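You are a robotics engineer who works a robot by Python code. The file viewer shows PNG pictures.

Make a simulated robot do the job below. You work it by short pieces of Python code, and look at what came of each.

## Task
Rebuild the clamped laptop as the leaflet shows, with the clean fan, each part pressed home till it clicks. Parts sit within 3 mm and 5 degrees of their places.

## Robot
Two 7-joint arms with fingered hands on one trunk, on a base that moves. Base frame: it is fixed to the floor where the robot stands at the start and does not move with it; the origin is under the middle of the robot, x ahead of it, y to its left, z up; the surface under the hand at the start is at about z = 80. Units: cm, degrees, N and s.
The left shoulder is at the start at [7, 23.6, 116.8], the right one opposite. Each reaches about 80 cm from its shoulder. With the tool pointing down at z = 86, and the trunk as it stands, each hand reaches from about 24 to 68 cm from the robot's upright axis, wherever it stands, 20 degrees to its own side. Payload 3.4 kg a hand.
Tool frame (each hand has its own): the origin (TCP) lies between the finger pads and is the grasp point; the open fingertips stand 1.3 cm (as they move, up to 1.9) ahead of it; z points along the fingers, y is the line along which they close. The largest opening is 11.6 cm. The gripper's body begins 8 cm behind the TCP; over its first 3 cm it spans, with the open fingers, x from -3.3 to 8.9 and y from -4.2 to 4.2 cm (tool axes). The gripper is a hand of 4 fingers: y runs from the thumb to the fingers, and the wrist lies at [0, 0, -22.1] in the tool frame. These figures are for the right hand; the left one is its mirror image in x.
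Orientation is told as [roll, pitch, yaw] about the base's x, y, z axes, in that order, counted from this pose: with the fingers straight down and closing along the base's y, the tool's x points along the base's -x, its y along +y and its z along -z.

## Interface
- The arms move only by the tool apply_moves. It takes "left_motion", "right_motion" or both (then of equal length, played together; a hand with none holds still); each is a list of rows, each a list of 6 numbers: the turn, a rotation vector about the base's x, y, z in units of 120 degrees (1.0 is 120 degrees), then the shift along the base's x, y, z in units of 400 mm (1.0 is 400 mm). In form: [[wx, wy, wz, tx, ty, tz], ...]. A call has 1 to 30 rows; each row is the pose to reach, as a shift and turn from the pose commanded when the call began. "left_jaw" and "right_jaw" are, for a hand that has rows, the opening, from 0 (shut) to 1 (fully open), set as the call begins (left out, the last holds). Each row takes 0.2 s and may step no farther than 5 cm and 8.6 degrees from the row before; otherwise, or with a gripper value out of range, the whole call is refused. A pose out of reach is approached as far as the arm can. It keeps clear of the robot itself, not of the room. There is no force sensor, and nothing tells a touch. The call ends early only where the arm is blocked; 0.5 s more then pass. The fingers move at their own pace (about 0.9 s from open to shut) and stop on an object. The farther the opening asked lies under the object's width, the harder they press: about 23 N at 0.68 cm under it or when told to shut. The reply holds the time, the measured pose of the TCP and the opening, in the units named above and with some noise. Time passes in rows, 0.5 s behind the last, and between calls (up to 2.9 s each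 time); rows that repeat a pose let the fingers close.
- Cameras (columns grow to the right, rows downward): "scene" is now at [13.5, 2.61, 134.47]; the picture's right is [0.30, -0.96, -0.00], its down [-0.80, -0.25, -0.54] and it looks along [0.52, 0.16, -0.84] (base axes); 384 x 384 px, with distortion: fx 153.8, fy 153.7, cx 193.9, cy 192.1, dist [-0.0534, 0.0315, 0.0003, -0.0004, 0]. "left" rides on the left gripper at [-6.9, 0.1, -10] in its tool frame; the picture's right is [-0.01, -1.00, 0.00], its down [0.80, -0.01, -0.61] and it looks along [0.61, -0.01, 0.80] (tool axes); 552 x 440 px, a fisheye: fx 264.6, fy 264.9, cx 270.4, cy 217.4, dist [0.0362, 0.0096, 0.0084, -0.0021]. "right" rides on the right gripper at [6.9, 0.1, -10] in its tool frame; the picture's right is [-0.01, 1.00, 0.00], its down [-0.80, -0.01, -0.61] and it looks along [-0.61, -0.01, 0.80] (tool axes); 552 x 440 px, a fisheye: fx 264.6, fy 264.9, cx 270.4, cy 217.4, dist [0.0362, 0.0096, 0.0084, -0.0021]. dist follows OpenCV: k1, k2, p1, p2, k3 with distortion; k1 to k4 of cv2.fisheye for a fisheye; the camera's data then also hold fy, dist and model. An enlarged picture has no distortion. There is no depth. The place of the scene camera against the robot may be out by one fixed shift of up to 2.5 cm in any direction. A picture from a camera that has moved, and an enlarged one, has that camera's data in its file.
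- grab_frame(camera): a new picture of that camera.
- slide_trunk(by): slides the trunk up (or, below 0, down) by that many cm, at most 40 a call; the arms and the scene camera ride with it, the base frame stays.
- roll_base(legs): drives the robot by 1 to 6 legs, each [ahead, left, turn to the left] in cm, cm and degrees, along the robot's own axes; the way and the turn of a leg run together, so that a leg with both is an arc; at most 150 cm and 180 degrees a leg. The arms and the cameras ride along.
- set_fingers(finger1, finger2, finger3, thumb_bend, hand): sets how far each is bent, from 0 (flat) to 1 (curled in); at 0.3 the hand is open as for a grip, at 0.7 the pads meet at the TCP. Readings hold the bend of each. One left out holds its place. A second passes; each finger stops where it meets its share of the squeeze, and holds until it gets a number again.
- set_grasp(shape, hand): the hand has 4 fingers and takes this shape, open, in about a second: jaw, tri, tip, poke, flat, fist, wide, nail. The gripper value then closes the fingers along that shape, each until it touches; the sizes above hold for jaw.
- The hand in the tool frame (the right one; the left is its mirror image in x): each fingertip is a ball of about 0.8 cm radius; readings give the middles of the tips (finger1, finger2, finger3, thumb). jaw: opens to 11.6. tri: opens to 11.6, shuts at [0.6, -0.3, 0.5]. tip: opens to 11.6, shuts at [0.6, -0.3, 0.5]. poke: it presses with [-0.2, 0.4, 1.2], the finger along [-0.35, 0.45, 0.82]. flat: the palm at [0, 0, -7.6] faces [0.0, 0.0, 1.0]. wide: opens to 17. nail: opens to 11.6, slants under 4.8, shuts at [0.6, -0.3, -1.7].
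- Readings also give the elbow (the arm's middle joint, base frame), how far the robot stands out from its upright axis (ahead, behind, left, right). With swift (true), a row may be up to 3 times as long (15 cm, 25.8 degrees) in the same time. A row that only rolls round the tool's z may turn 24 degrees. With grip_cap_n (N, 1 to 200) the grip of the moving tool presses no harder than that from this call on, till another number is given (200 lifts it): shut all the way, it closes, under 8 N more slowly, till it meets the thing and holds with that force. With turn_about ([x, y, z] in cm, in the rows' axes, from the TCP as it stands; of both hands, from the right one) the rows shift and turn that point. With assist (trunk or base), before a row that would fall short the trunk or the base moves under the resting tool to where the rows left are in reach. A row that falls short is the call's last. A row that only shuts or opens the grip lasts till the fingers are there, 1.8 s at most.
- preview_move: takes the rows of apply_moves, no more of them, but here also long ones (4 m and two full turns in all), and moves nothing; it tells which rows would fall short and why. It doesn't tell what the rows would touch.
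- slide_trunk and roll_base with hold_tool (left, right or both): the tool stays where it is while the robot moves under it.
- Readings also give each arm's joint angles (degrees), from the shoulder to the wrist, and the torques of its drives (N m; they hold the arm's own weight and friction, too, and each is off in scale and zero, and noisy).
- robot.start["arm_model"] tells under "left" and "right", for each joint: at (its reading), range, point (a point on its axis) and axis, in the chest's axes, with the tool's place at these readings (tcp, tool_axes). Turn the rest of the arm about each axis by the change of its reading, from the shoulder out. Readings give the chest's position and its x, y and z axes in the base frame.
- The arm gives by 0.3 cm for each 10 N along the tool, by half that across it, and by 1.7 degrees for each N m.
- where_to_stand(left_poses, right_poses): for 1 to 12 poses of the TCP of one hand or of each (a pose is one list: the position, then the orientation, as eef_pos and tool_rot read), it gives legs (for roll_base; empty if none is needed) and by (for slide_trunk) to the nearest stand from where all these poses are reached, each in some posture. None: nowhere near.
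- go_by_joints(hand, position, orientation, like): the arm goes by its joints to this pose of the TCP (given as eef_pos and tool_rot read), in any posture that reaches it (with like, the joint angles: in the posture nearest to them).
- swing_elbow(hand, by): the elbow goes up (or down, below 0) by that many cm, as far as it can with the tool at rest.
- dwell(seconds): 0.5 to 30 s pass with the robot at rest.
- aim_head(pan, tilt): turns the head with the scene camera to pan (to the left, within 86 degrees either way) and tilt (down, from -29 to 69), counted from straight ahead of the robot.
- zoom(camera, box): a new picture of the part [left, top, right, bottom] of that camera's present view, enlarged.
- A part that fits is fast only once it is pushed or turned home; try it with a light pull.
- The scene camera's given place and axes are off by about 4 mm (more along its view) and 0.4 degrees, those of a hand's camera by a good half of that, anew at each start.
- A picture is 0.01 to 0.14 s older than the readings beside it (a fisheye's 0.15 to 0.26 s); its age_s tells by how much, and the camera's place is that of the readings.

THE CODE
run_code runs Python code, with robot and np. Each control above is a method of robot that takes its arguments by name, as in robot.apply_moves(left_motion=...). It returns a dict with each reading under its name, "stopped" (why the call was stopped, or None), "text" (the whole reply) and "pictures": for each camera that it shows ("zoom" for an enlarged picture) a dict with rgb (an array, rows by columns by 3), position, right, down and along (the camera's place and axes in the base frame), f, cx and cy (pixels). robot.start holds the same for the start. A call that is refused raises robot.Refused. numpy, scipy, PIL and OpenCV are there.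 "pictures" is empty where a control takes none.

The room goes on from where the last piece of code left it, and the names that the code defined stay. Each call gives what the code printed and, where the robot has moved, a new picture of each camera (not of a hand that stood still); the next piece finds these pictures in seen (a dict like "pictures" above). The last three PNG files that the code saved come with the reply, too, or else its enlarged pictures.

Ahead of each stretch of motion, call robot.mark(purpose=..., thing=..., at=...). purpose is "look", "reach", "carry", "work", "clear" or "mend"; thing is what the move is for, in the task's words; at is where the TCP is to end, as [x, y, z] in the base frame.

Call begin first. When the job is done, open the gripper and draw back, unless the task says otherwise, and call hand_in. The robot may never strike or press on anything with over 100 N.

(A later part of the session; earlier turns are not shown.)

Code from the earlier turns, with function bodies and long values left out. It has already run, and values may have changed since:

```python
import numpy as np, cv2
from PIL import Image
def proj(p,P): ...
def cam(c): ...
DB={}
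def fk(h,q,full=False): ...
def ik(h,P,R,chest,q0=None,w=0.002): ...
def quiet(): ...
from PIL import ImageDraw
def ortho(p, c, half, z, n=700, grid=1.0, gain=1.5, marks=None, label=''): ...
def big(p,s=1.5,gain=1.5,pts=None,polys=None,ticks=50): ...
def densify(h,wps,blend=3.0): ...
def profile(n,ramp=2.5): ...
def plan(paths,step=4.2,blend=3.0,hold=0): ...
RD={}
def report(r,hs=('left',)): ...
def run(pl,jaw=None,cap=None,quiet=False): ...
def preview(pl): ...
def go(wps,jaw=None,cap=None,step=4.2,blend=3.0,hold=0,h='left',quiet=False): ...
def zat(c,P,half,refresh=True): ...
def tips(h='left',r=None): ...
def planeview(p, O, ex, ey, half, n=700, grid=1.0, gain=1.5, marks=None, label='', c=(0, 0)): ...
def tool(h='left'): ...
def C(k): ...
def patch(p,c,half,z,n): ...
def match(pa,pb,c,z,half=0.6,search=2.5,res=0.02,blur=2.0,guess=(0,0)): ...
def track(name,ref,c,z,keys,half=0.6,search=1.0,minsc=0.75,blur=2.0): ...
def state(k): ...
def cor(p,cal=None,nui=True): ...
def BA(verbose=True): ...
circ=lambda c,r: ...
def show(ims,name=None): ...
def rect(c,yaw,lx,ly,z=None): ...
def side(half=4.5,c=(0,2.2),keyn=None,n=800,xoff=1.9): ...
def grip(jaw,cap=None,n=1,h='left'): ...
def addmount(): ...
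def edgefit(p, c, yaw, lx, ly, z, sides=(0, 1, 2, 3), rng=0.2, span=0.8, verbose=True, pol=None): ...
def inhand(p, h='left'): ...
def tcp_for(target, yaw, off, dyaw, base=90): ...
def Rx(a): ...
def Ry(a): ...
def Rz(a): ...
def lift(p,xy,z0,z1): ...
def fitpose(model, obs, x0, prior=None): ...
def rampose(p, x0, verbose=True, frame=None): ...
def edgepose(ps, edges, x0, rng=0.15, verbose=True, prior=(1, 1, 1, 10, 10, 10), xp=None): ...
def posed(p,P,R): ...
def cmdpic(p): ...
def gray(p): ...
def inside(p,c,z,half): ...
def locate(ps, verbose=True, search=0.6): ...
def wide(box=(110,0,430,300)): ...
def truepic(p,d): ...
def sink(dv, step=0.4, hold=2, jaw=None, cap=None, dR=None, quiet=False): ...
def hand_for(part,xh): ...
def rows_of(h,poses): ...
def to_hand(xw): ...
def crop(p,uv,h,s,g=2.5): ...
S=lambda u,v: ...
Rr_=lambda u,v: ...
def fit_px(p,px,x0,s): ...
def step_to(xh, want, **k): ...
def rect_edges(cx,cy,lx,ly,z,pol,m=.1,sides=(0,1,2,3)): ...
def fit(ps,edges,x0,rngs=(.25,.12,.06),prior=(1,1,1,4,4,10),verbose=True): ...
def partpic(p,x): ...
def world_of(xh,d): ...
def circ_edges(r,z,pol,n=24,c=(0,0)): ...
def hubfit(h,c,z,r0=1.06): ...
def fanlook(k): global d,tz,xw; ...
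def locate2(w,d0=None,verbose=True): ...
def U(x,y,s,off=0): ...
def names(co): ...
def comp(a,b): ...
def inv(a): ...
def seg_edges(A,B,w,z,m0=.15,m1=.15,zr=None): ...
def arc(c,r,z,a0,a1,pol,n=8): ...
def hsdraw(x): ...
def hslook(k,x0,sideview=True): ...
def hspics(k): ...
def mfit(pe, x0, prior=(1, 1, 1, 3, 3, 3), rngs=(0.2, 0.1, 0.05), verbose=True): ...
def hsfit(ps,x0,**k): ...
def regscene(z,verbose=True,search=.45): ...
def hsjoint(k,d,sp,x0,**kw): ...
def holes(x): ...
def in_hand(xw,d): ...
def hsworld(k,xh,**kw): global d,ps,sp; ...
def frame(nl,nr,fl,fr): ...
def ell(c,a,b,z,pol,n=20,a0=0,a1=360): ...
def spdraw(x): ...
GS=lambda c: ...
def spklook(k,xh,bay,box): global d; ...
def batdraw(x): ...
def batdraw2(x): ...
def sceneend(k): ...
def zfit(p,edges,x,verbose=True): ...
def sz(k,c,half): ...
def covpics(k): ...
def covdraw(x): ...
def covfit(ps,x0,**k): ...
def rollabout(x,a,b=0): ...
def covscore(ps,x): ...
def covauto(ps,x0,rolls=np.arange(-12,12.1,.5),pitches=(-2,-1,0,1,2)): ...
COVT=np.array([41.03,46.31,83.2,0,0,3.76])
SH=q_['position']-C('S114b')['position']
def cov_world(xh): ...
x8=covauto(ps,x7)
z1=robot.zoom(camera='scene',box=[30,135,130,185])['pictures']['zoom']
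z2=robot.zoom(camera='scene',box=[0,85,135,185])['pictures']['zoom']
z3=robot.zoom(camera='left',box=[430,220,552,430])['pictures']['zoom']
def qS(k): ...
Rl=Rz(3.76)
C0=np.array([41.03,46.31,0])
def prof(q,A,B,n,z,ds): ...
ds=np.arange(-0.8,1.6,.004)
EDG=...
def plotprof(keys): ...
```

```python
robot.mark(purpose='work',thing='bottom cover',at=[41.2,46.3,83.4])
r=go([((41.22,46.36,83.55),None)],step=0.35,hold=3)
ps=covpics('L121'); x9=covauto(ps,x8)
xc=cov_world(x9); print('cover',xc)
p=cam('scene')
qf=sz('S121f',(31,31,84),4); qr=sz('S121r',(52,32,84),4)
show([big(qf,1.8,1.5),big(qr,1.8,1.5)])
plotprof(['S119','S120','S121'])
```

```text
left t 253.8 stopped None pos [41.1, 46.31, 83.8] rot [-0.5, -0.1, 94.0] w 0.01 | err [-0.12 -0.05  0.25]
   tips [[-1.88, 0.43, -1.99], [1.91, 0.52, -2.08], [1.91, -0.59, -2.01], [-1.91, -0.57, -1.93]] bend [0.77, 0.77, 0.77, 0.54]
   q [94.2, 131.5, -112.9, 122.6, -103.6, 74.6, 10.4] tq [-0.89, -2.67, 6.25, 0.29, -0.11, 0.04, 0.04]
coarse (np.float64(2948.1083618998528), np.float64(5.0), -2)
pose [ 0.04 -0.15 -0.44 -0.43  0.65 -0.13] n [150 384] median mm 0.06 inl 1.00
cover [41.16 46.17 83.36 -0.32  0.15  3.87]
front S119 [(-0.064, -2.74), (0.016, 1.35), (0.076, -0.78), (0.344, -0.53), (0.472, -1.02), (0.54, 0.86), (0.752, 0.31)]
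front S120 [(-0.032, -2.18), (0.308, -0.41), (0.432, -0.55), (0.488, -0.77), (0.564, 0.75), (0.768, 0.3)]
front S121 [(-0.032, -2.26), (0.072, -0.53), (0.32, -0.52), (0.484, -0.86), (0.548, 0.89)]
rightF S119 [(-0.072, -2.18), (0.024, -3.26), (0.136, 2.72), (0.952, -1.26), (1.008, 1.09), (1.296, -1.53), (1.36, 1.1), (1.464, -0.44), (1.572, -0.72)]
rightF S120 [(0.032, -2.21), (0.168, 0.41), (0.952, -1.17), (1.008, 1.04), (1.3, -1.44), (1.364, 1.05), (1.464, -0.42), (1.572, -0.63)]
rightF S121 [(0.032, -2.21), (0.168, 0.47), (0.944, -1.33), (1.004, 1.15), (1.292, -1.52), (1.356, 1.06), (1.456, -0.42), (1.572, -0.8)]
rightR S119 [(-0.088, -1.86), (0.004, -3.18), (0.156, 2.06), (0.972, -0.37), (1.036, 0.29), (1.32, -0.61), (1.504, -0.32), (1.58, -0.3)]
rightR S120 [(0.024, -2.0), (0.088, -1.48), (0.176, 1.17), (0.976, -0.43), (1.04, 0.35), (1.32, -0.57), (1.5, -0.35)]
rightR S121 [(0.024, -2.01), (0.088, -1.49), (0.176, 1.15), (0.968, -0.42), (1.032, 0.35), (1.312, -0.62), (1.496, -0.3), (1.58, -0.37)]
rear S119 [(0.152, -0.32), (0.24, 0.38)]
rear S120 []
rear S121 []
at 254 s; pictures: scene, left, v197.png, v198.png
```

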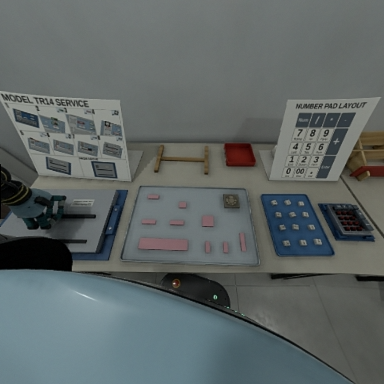

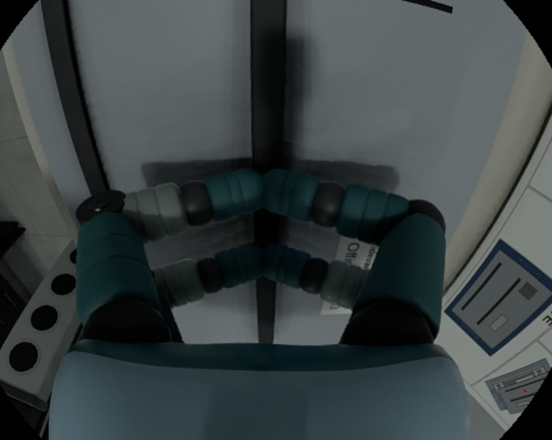

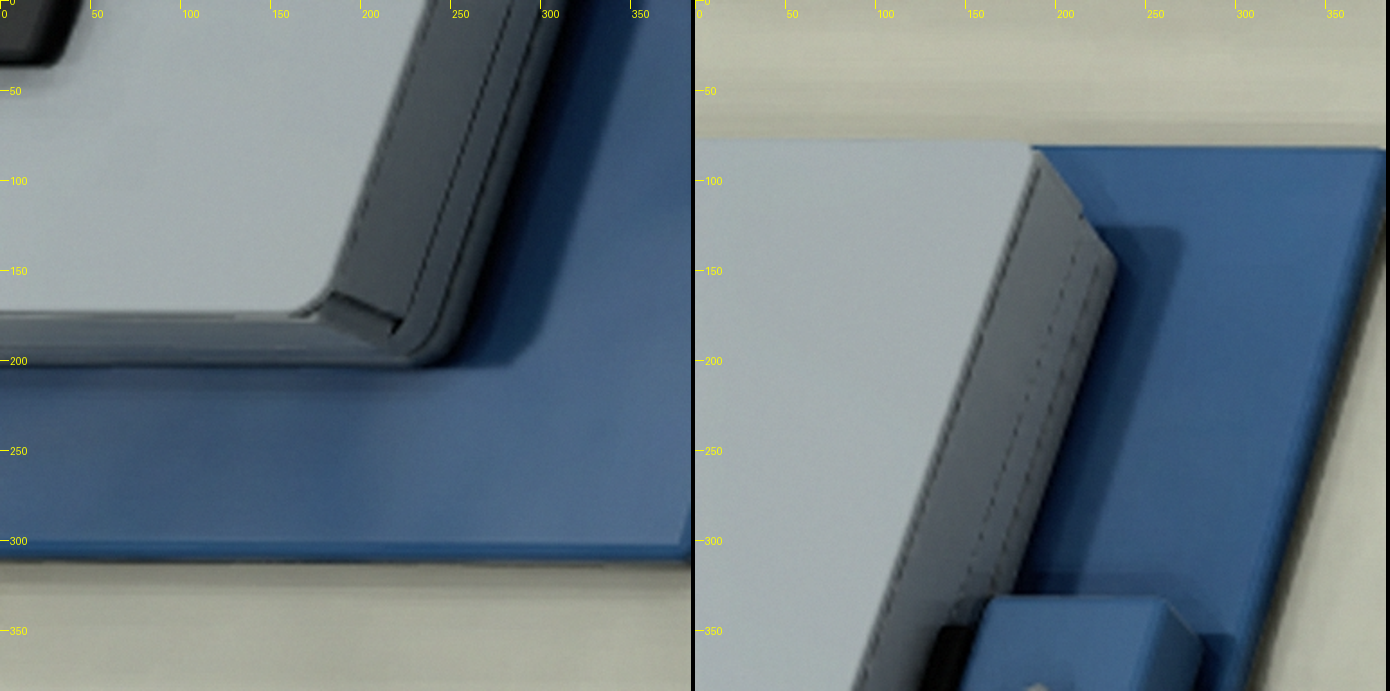

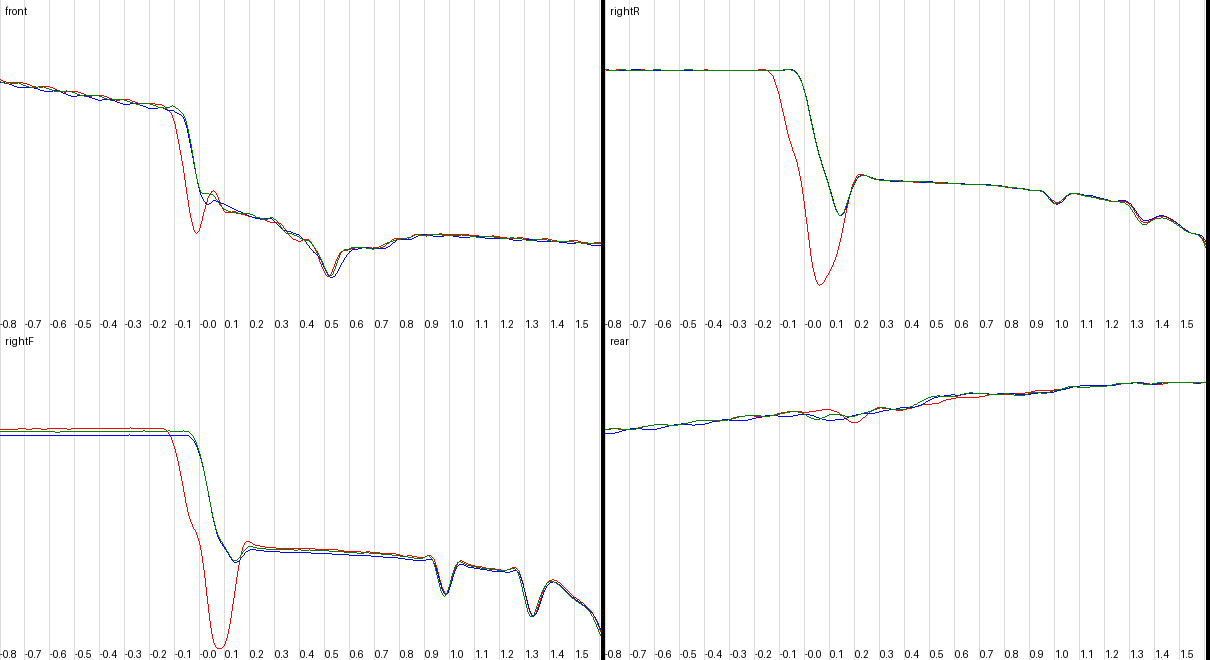

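```python
for tgt in [(41.2,46.4,96),(41.2,50,97),(43,52,98)]:
    pl=plan({'left':[((41.22,46.36,87),None),(tgt,None)]},step=2.5)
    print(tgt); print(preview(pl))
```

```text
(41.2, 46.4, 96)
7 rows: every row is in reach
left fingertips at the last pose, as now bent (base frame): [[40.4, 48.2, 98.2], [40.7, 44.5, 98.2], [41.8, 44.5, 98.2], [41.5, 48.3, 98.2]]
None
(41.2, 50, 97)
8 rows: every row is in reach
left fingertips at the last pose, as now bent (base frame): [[40.4, 51.8, 99.2], [40.7, 48.1, 99.2], [41.8, 48.1, 99.2], [41.5, 51.9, 99.2]]
None
(43, 52, 98)
9 rows: every row is in reach
left fingertips at the last pose, as now bent (base frame): [[42.2, 53.8, 100.2], [42.5, 50.1, 100.2], [43.6, 50.1, 100.2], [43.3, 53.9, 100.2]]
None
at 254 s; pictures: scene
```

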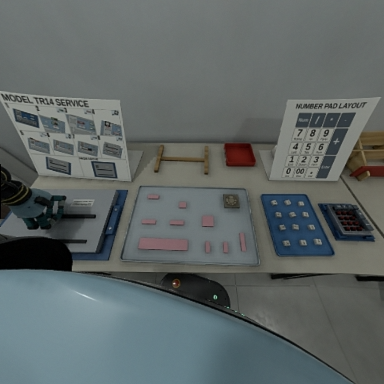

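```python
robot.mark(purpose='clear',thing='bottom cover',at=[41.2,50,97])
r=go([((41.22,46.36,87),None),((41.2,50,97),None)],jaw=2.0,step=2.5,hold=1)
p=cam('scene'); l=cam('left')
qa=sz('S122a',(41,46,84),22)
show([big(qa,2,1.3,ticks=0,polys=[covdraw(np.r_[COVT])[0]]),big(l,1.7,1.3,ticks=0)])
```

```text
left t 256.0 stopped None pos [41.21, 49.87, 97.25] rot [-0.5, -0.1, 94.0] w 2.0 | err [ 0.01 -0.13  0.25]
   tips [[-1.96, 1.71, -1.72], [1.88, 1.79, -1.67], [1.9, -1.86, -1.69], [-1.89, -1.78, -1.82]] bend [0.69, 0.68, 0.69, 0.48]
   q [94.5, 133.1, -86.1, 119.4, -89.4, 97.2, 3.1] tq [-1.43, -2.56, 7.1, -0.92, -0.06, 0.09, 0.07]
at 256 s; pictures: scene, left, v199.png
```

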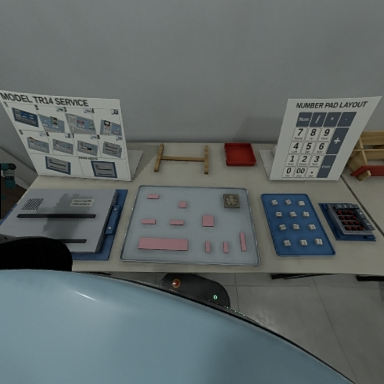

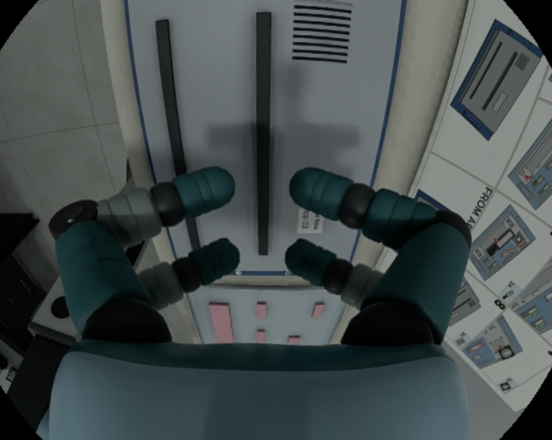

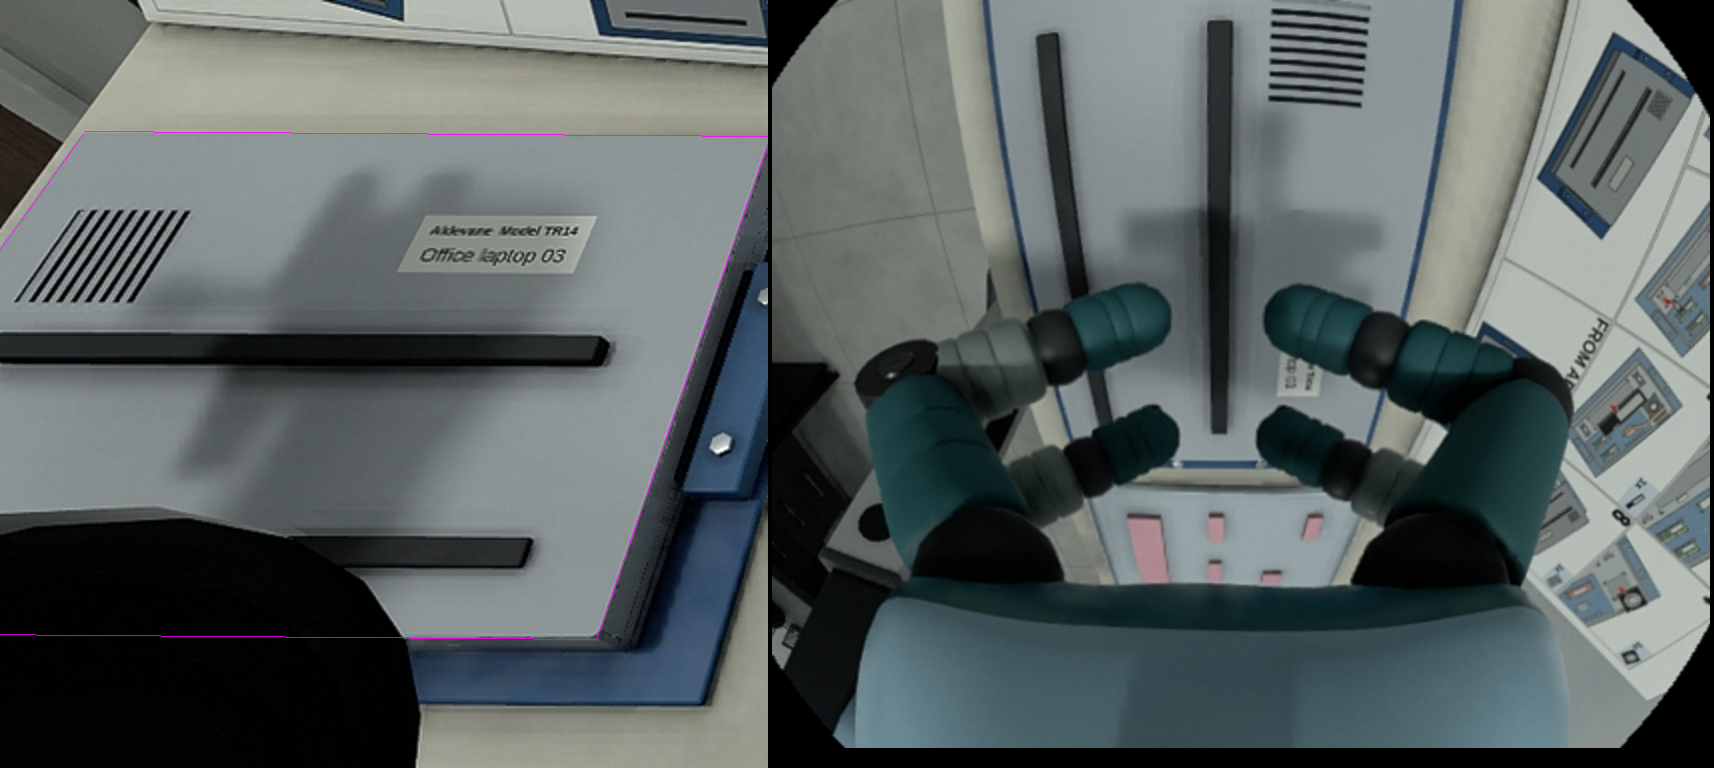

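```python
p=cam('scene')
ql=sz('S122l',(50,62,83.2),5); qf=sz('S122f',(31,31,84),4); qr=sz('S122r',(52,32,84),4)
ov=[covdraw(np.r_[COVT])[0]]
show([big(ql,1.4,1.3,ticks=0,polys=ov),big(qf,1.4,1.3,ticks=0,polys=ov),big(qr,1.4,1.3,ticks=0,polys=ov)])
z1=robot.zoom(camera='scene',box=[110,125,270,285])['pictures']['zoom']
z2=robot.zoom(camera='scene',box=[230,90,384,270])['pictures']['zoom']
show([big(z1,2,1.2,ticks=0),big(z2,2,1.2,ticks=0)])
s0=robot.start['pictures']['scene']
show([big(s0,2,1.2,ticks=0),big(p,2,1.2,ticks=0)])
print(RD['right_eef_pos'],RD['right_width'],RD['left_eef_pos'],RD['left_width'])
```

```text
[31.69, -48.09, 103.14] 11.58 [41.21, 49.87, 97.25] 2.0
at 256 s; pictures: v200.png, v201.png, v202.png
```

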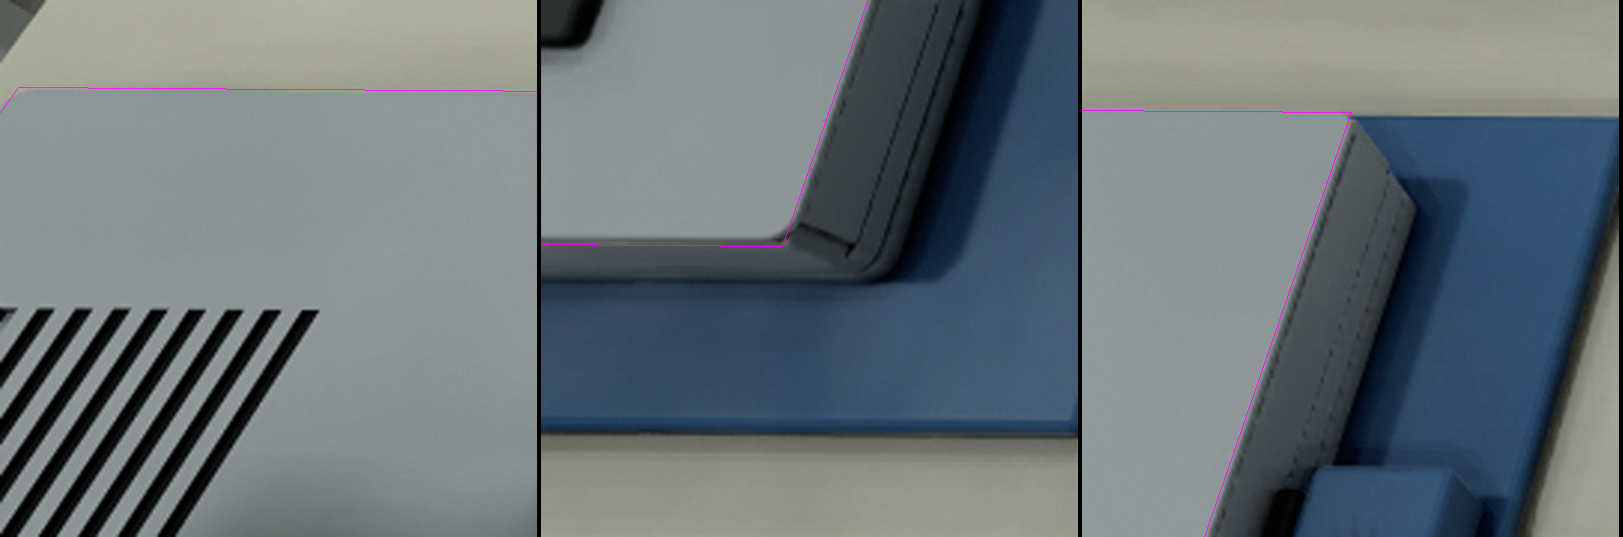

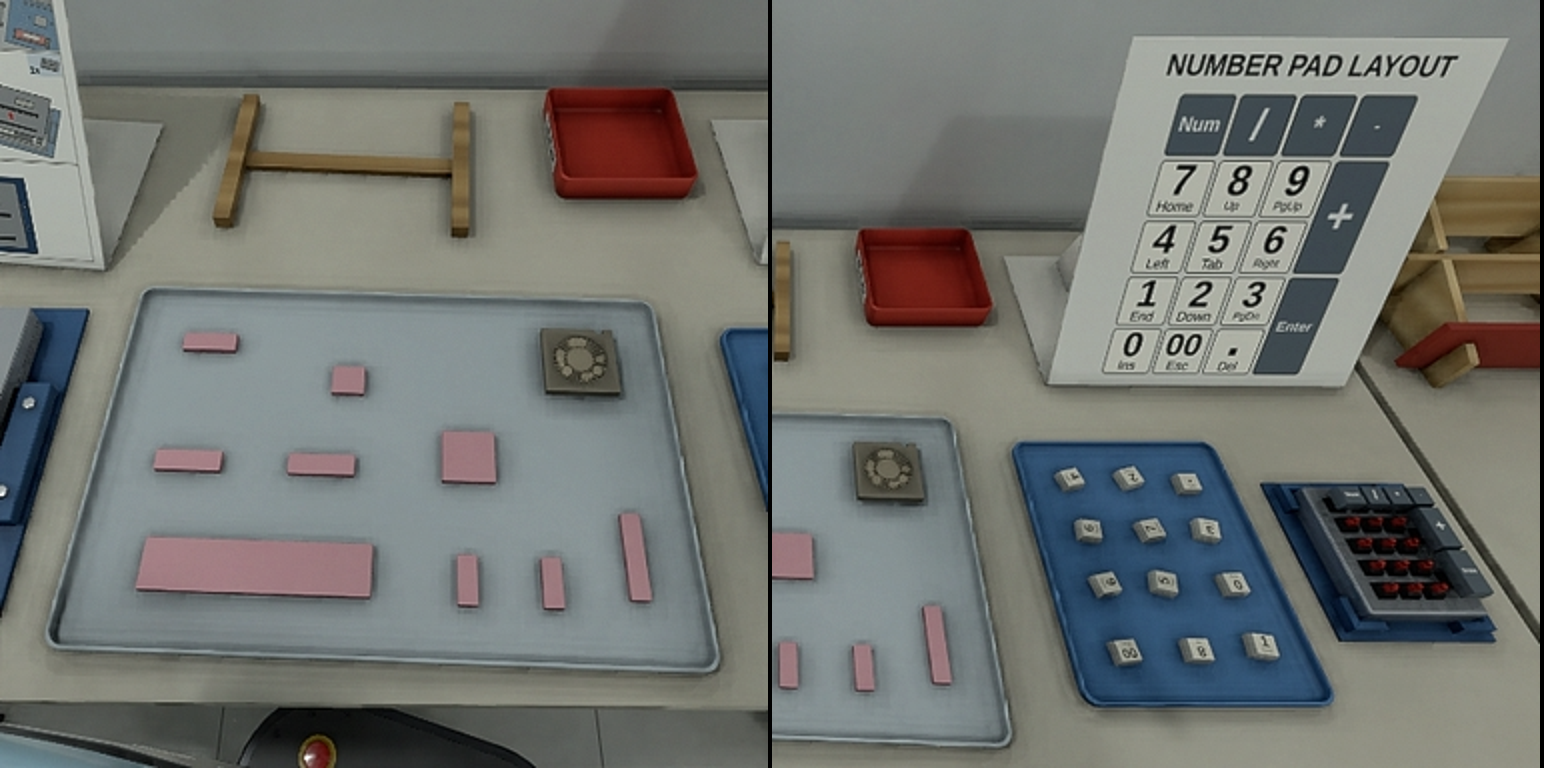

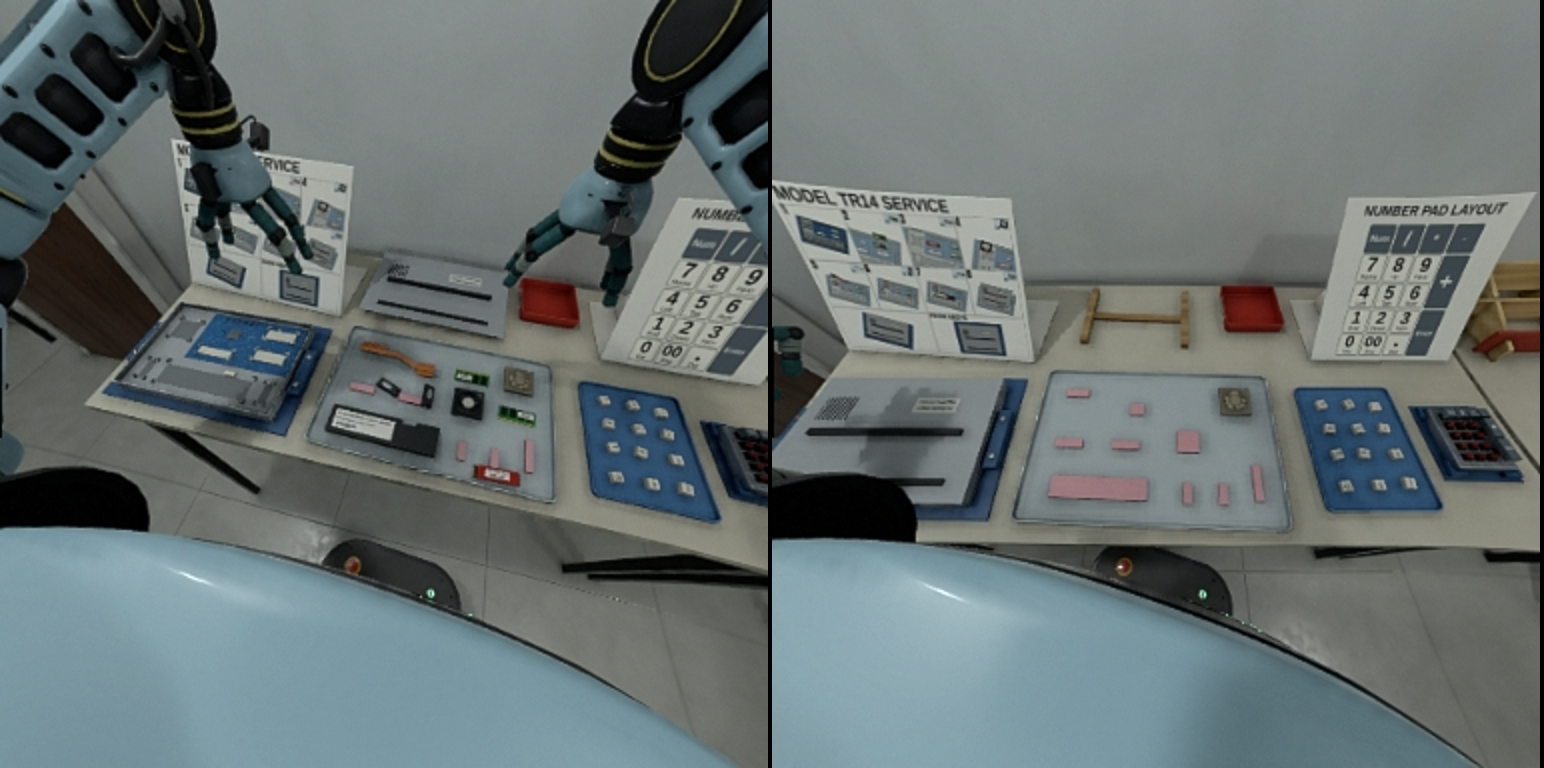

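Request:
hand_in()

```text
Handed in.
```

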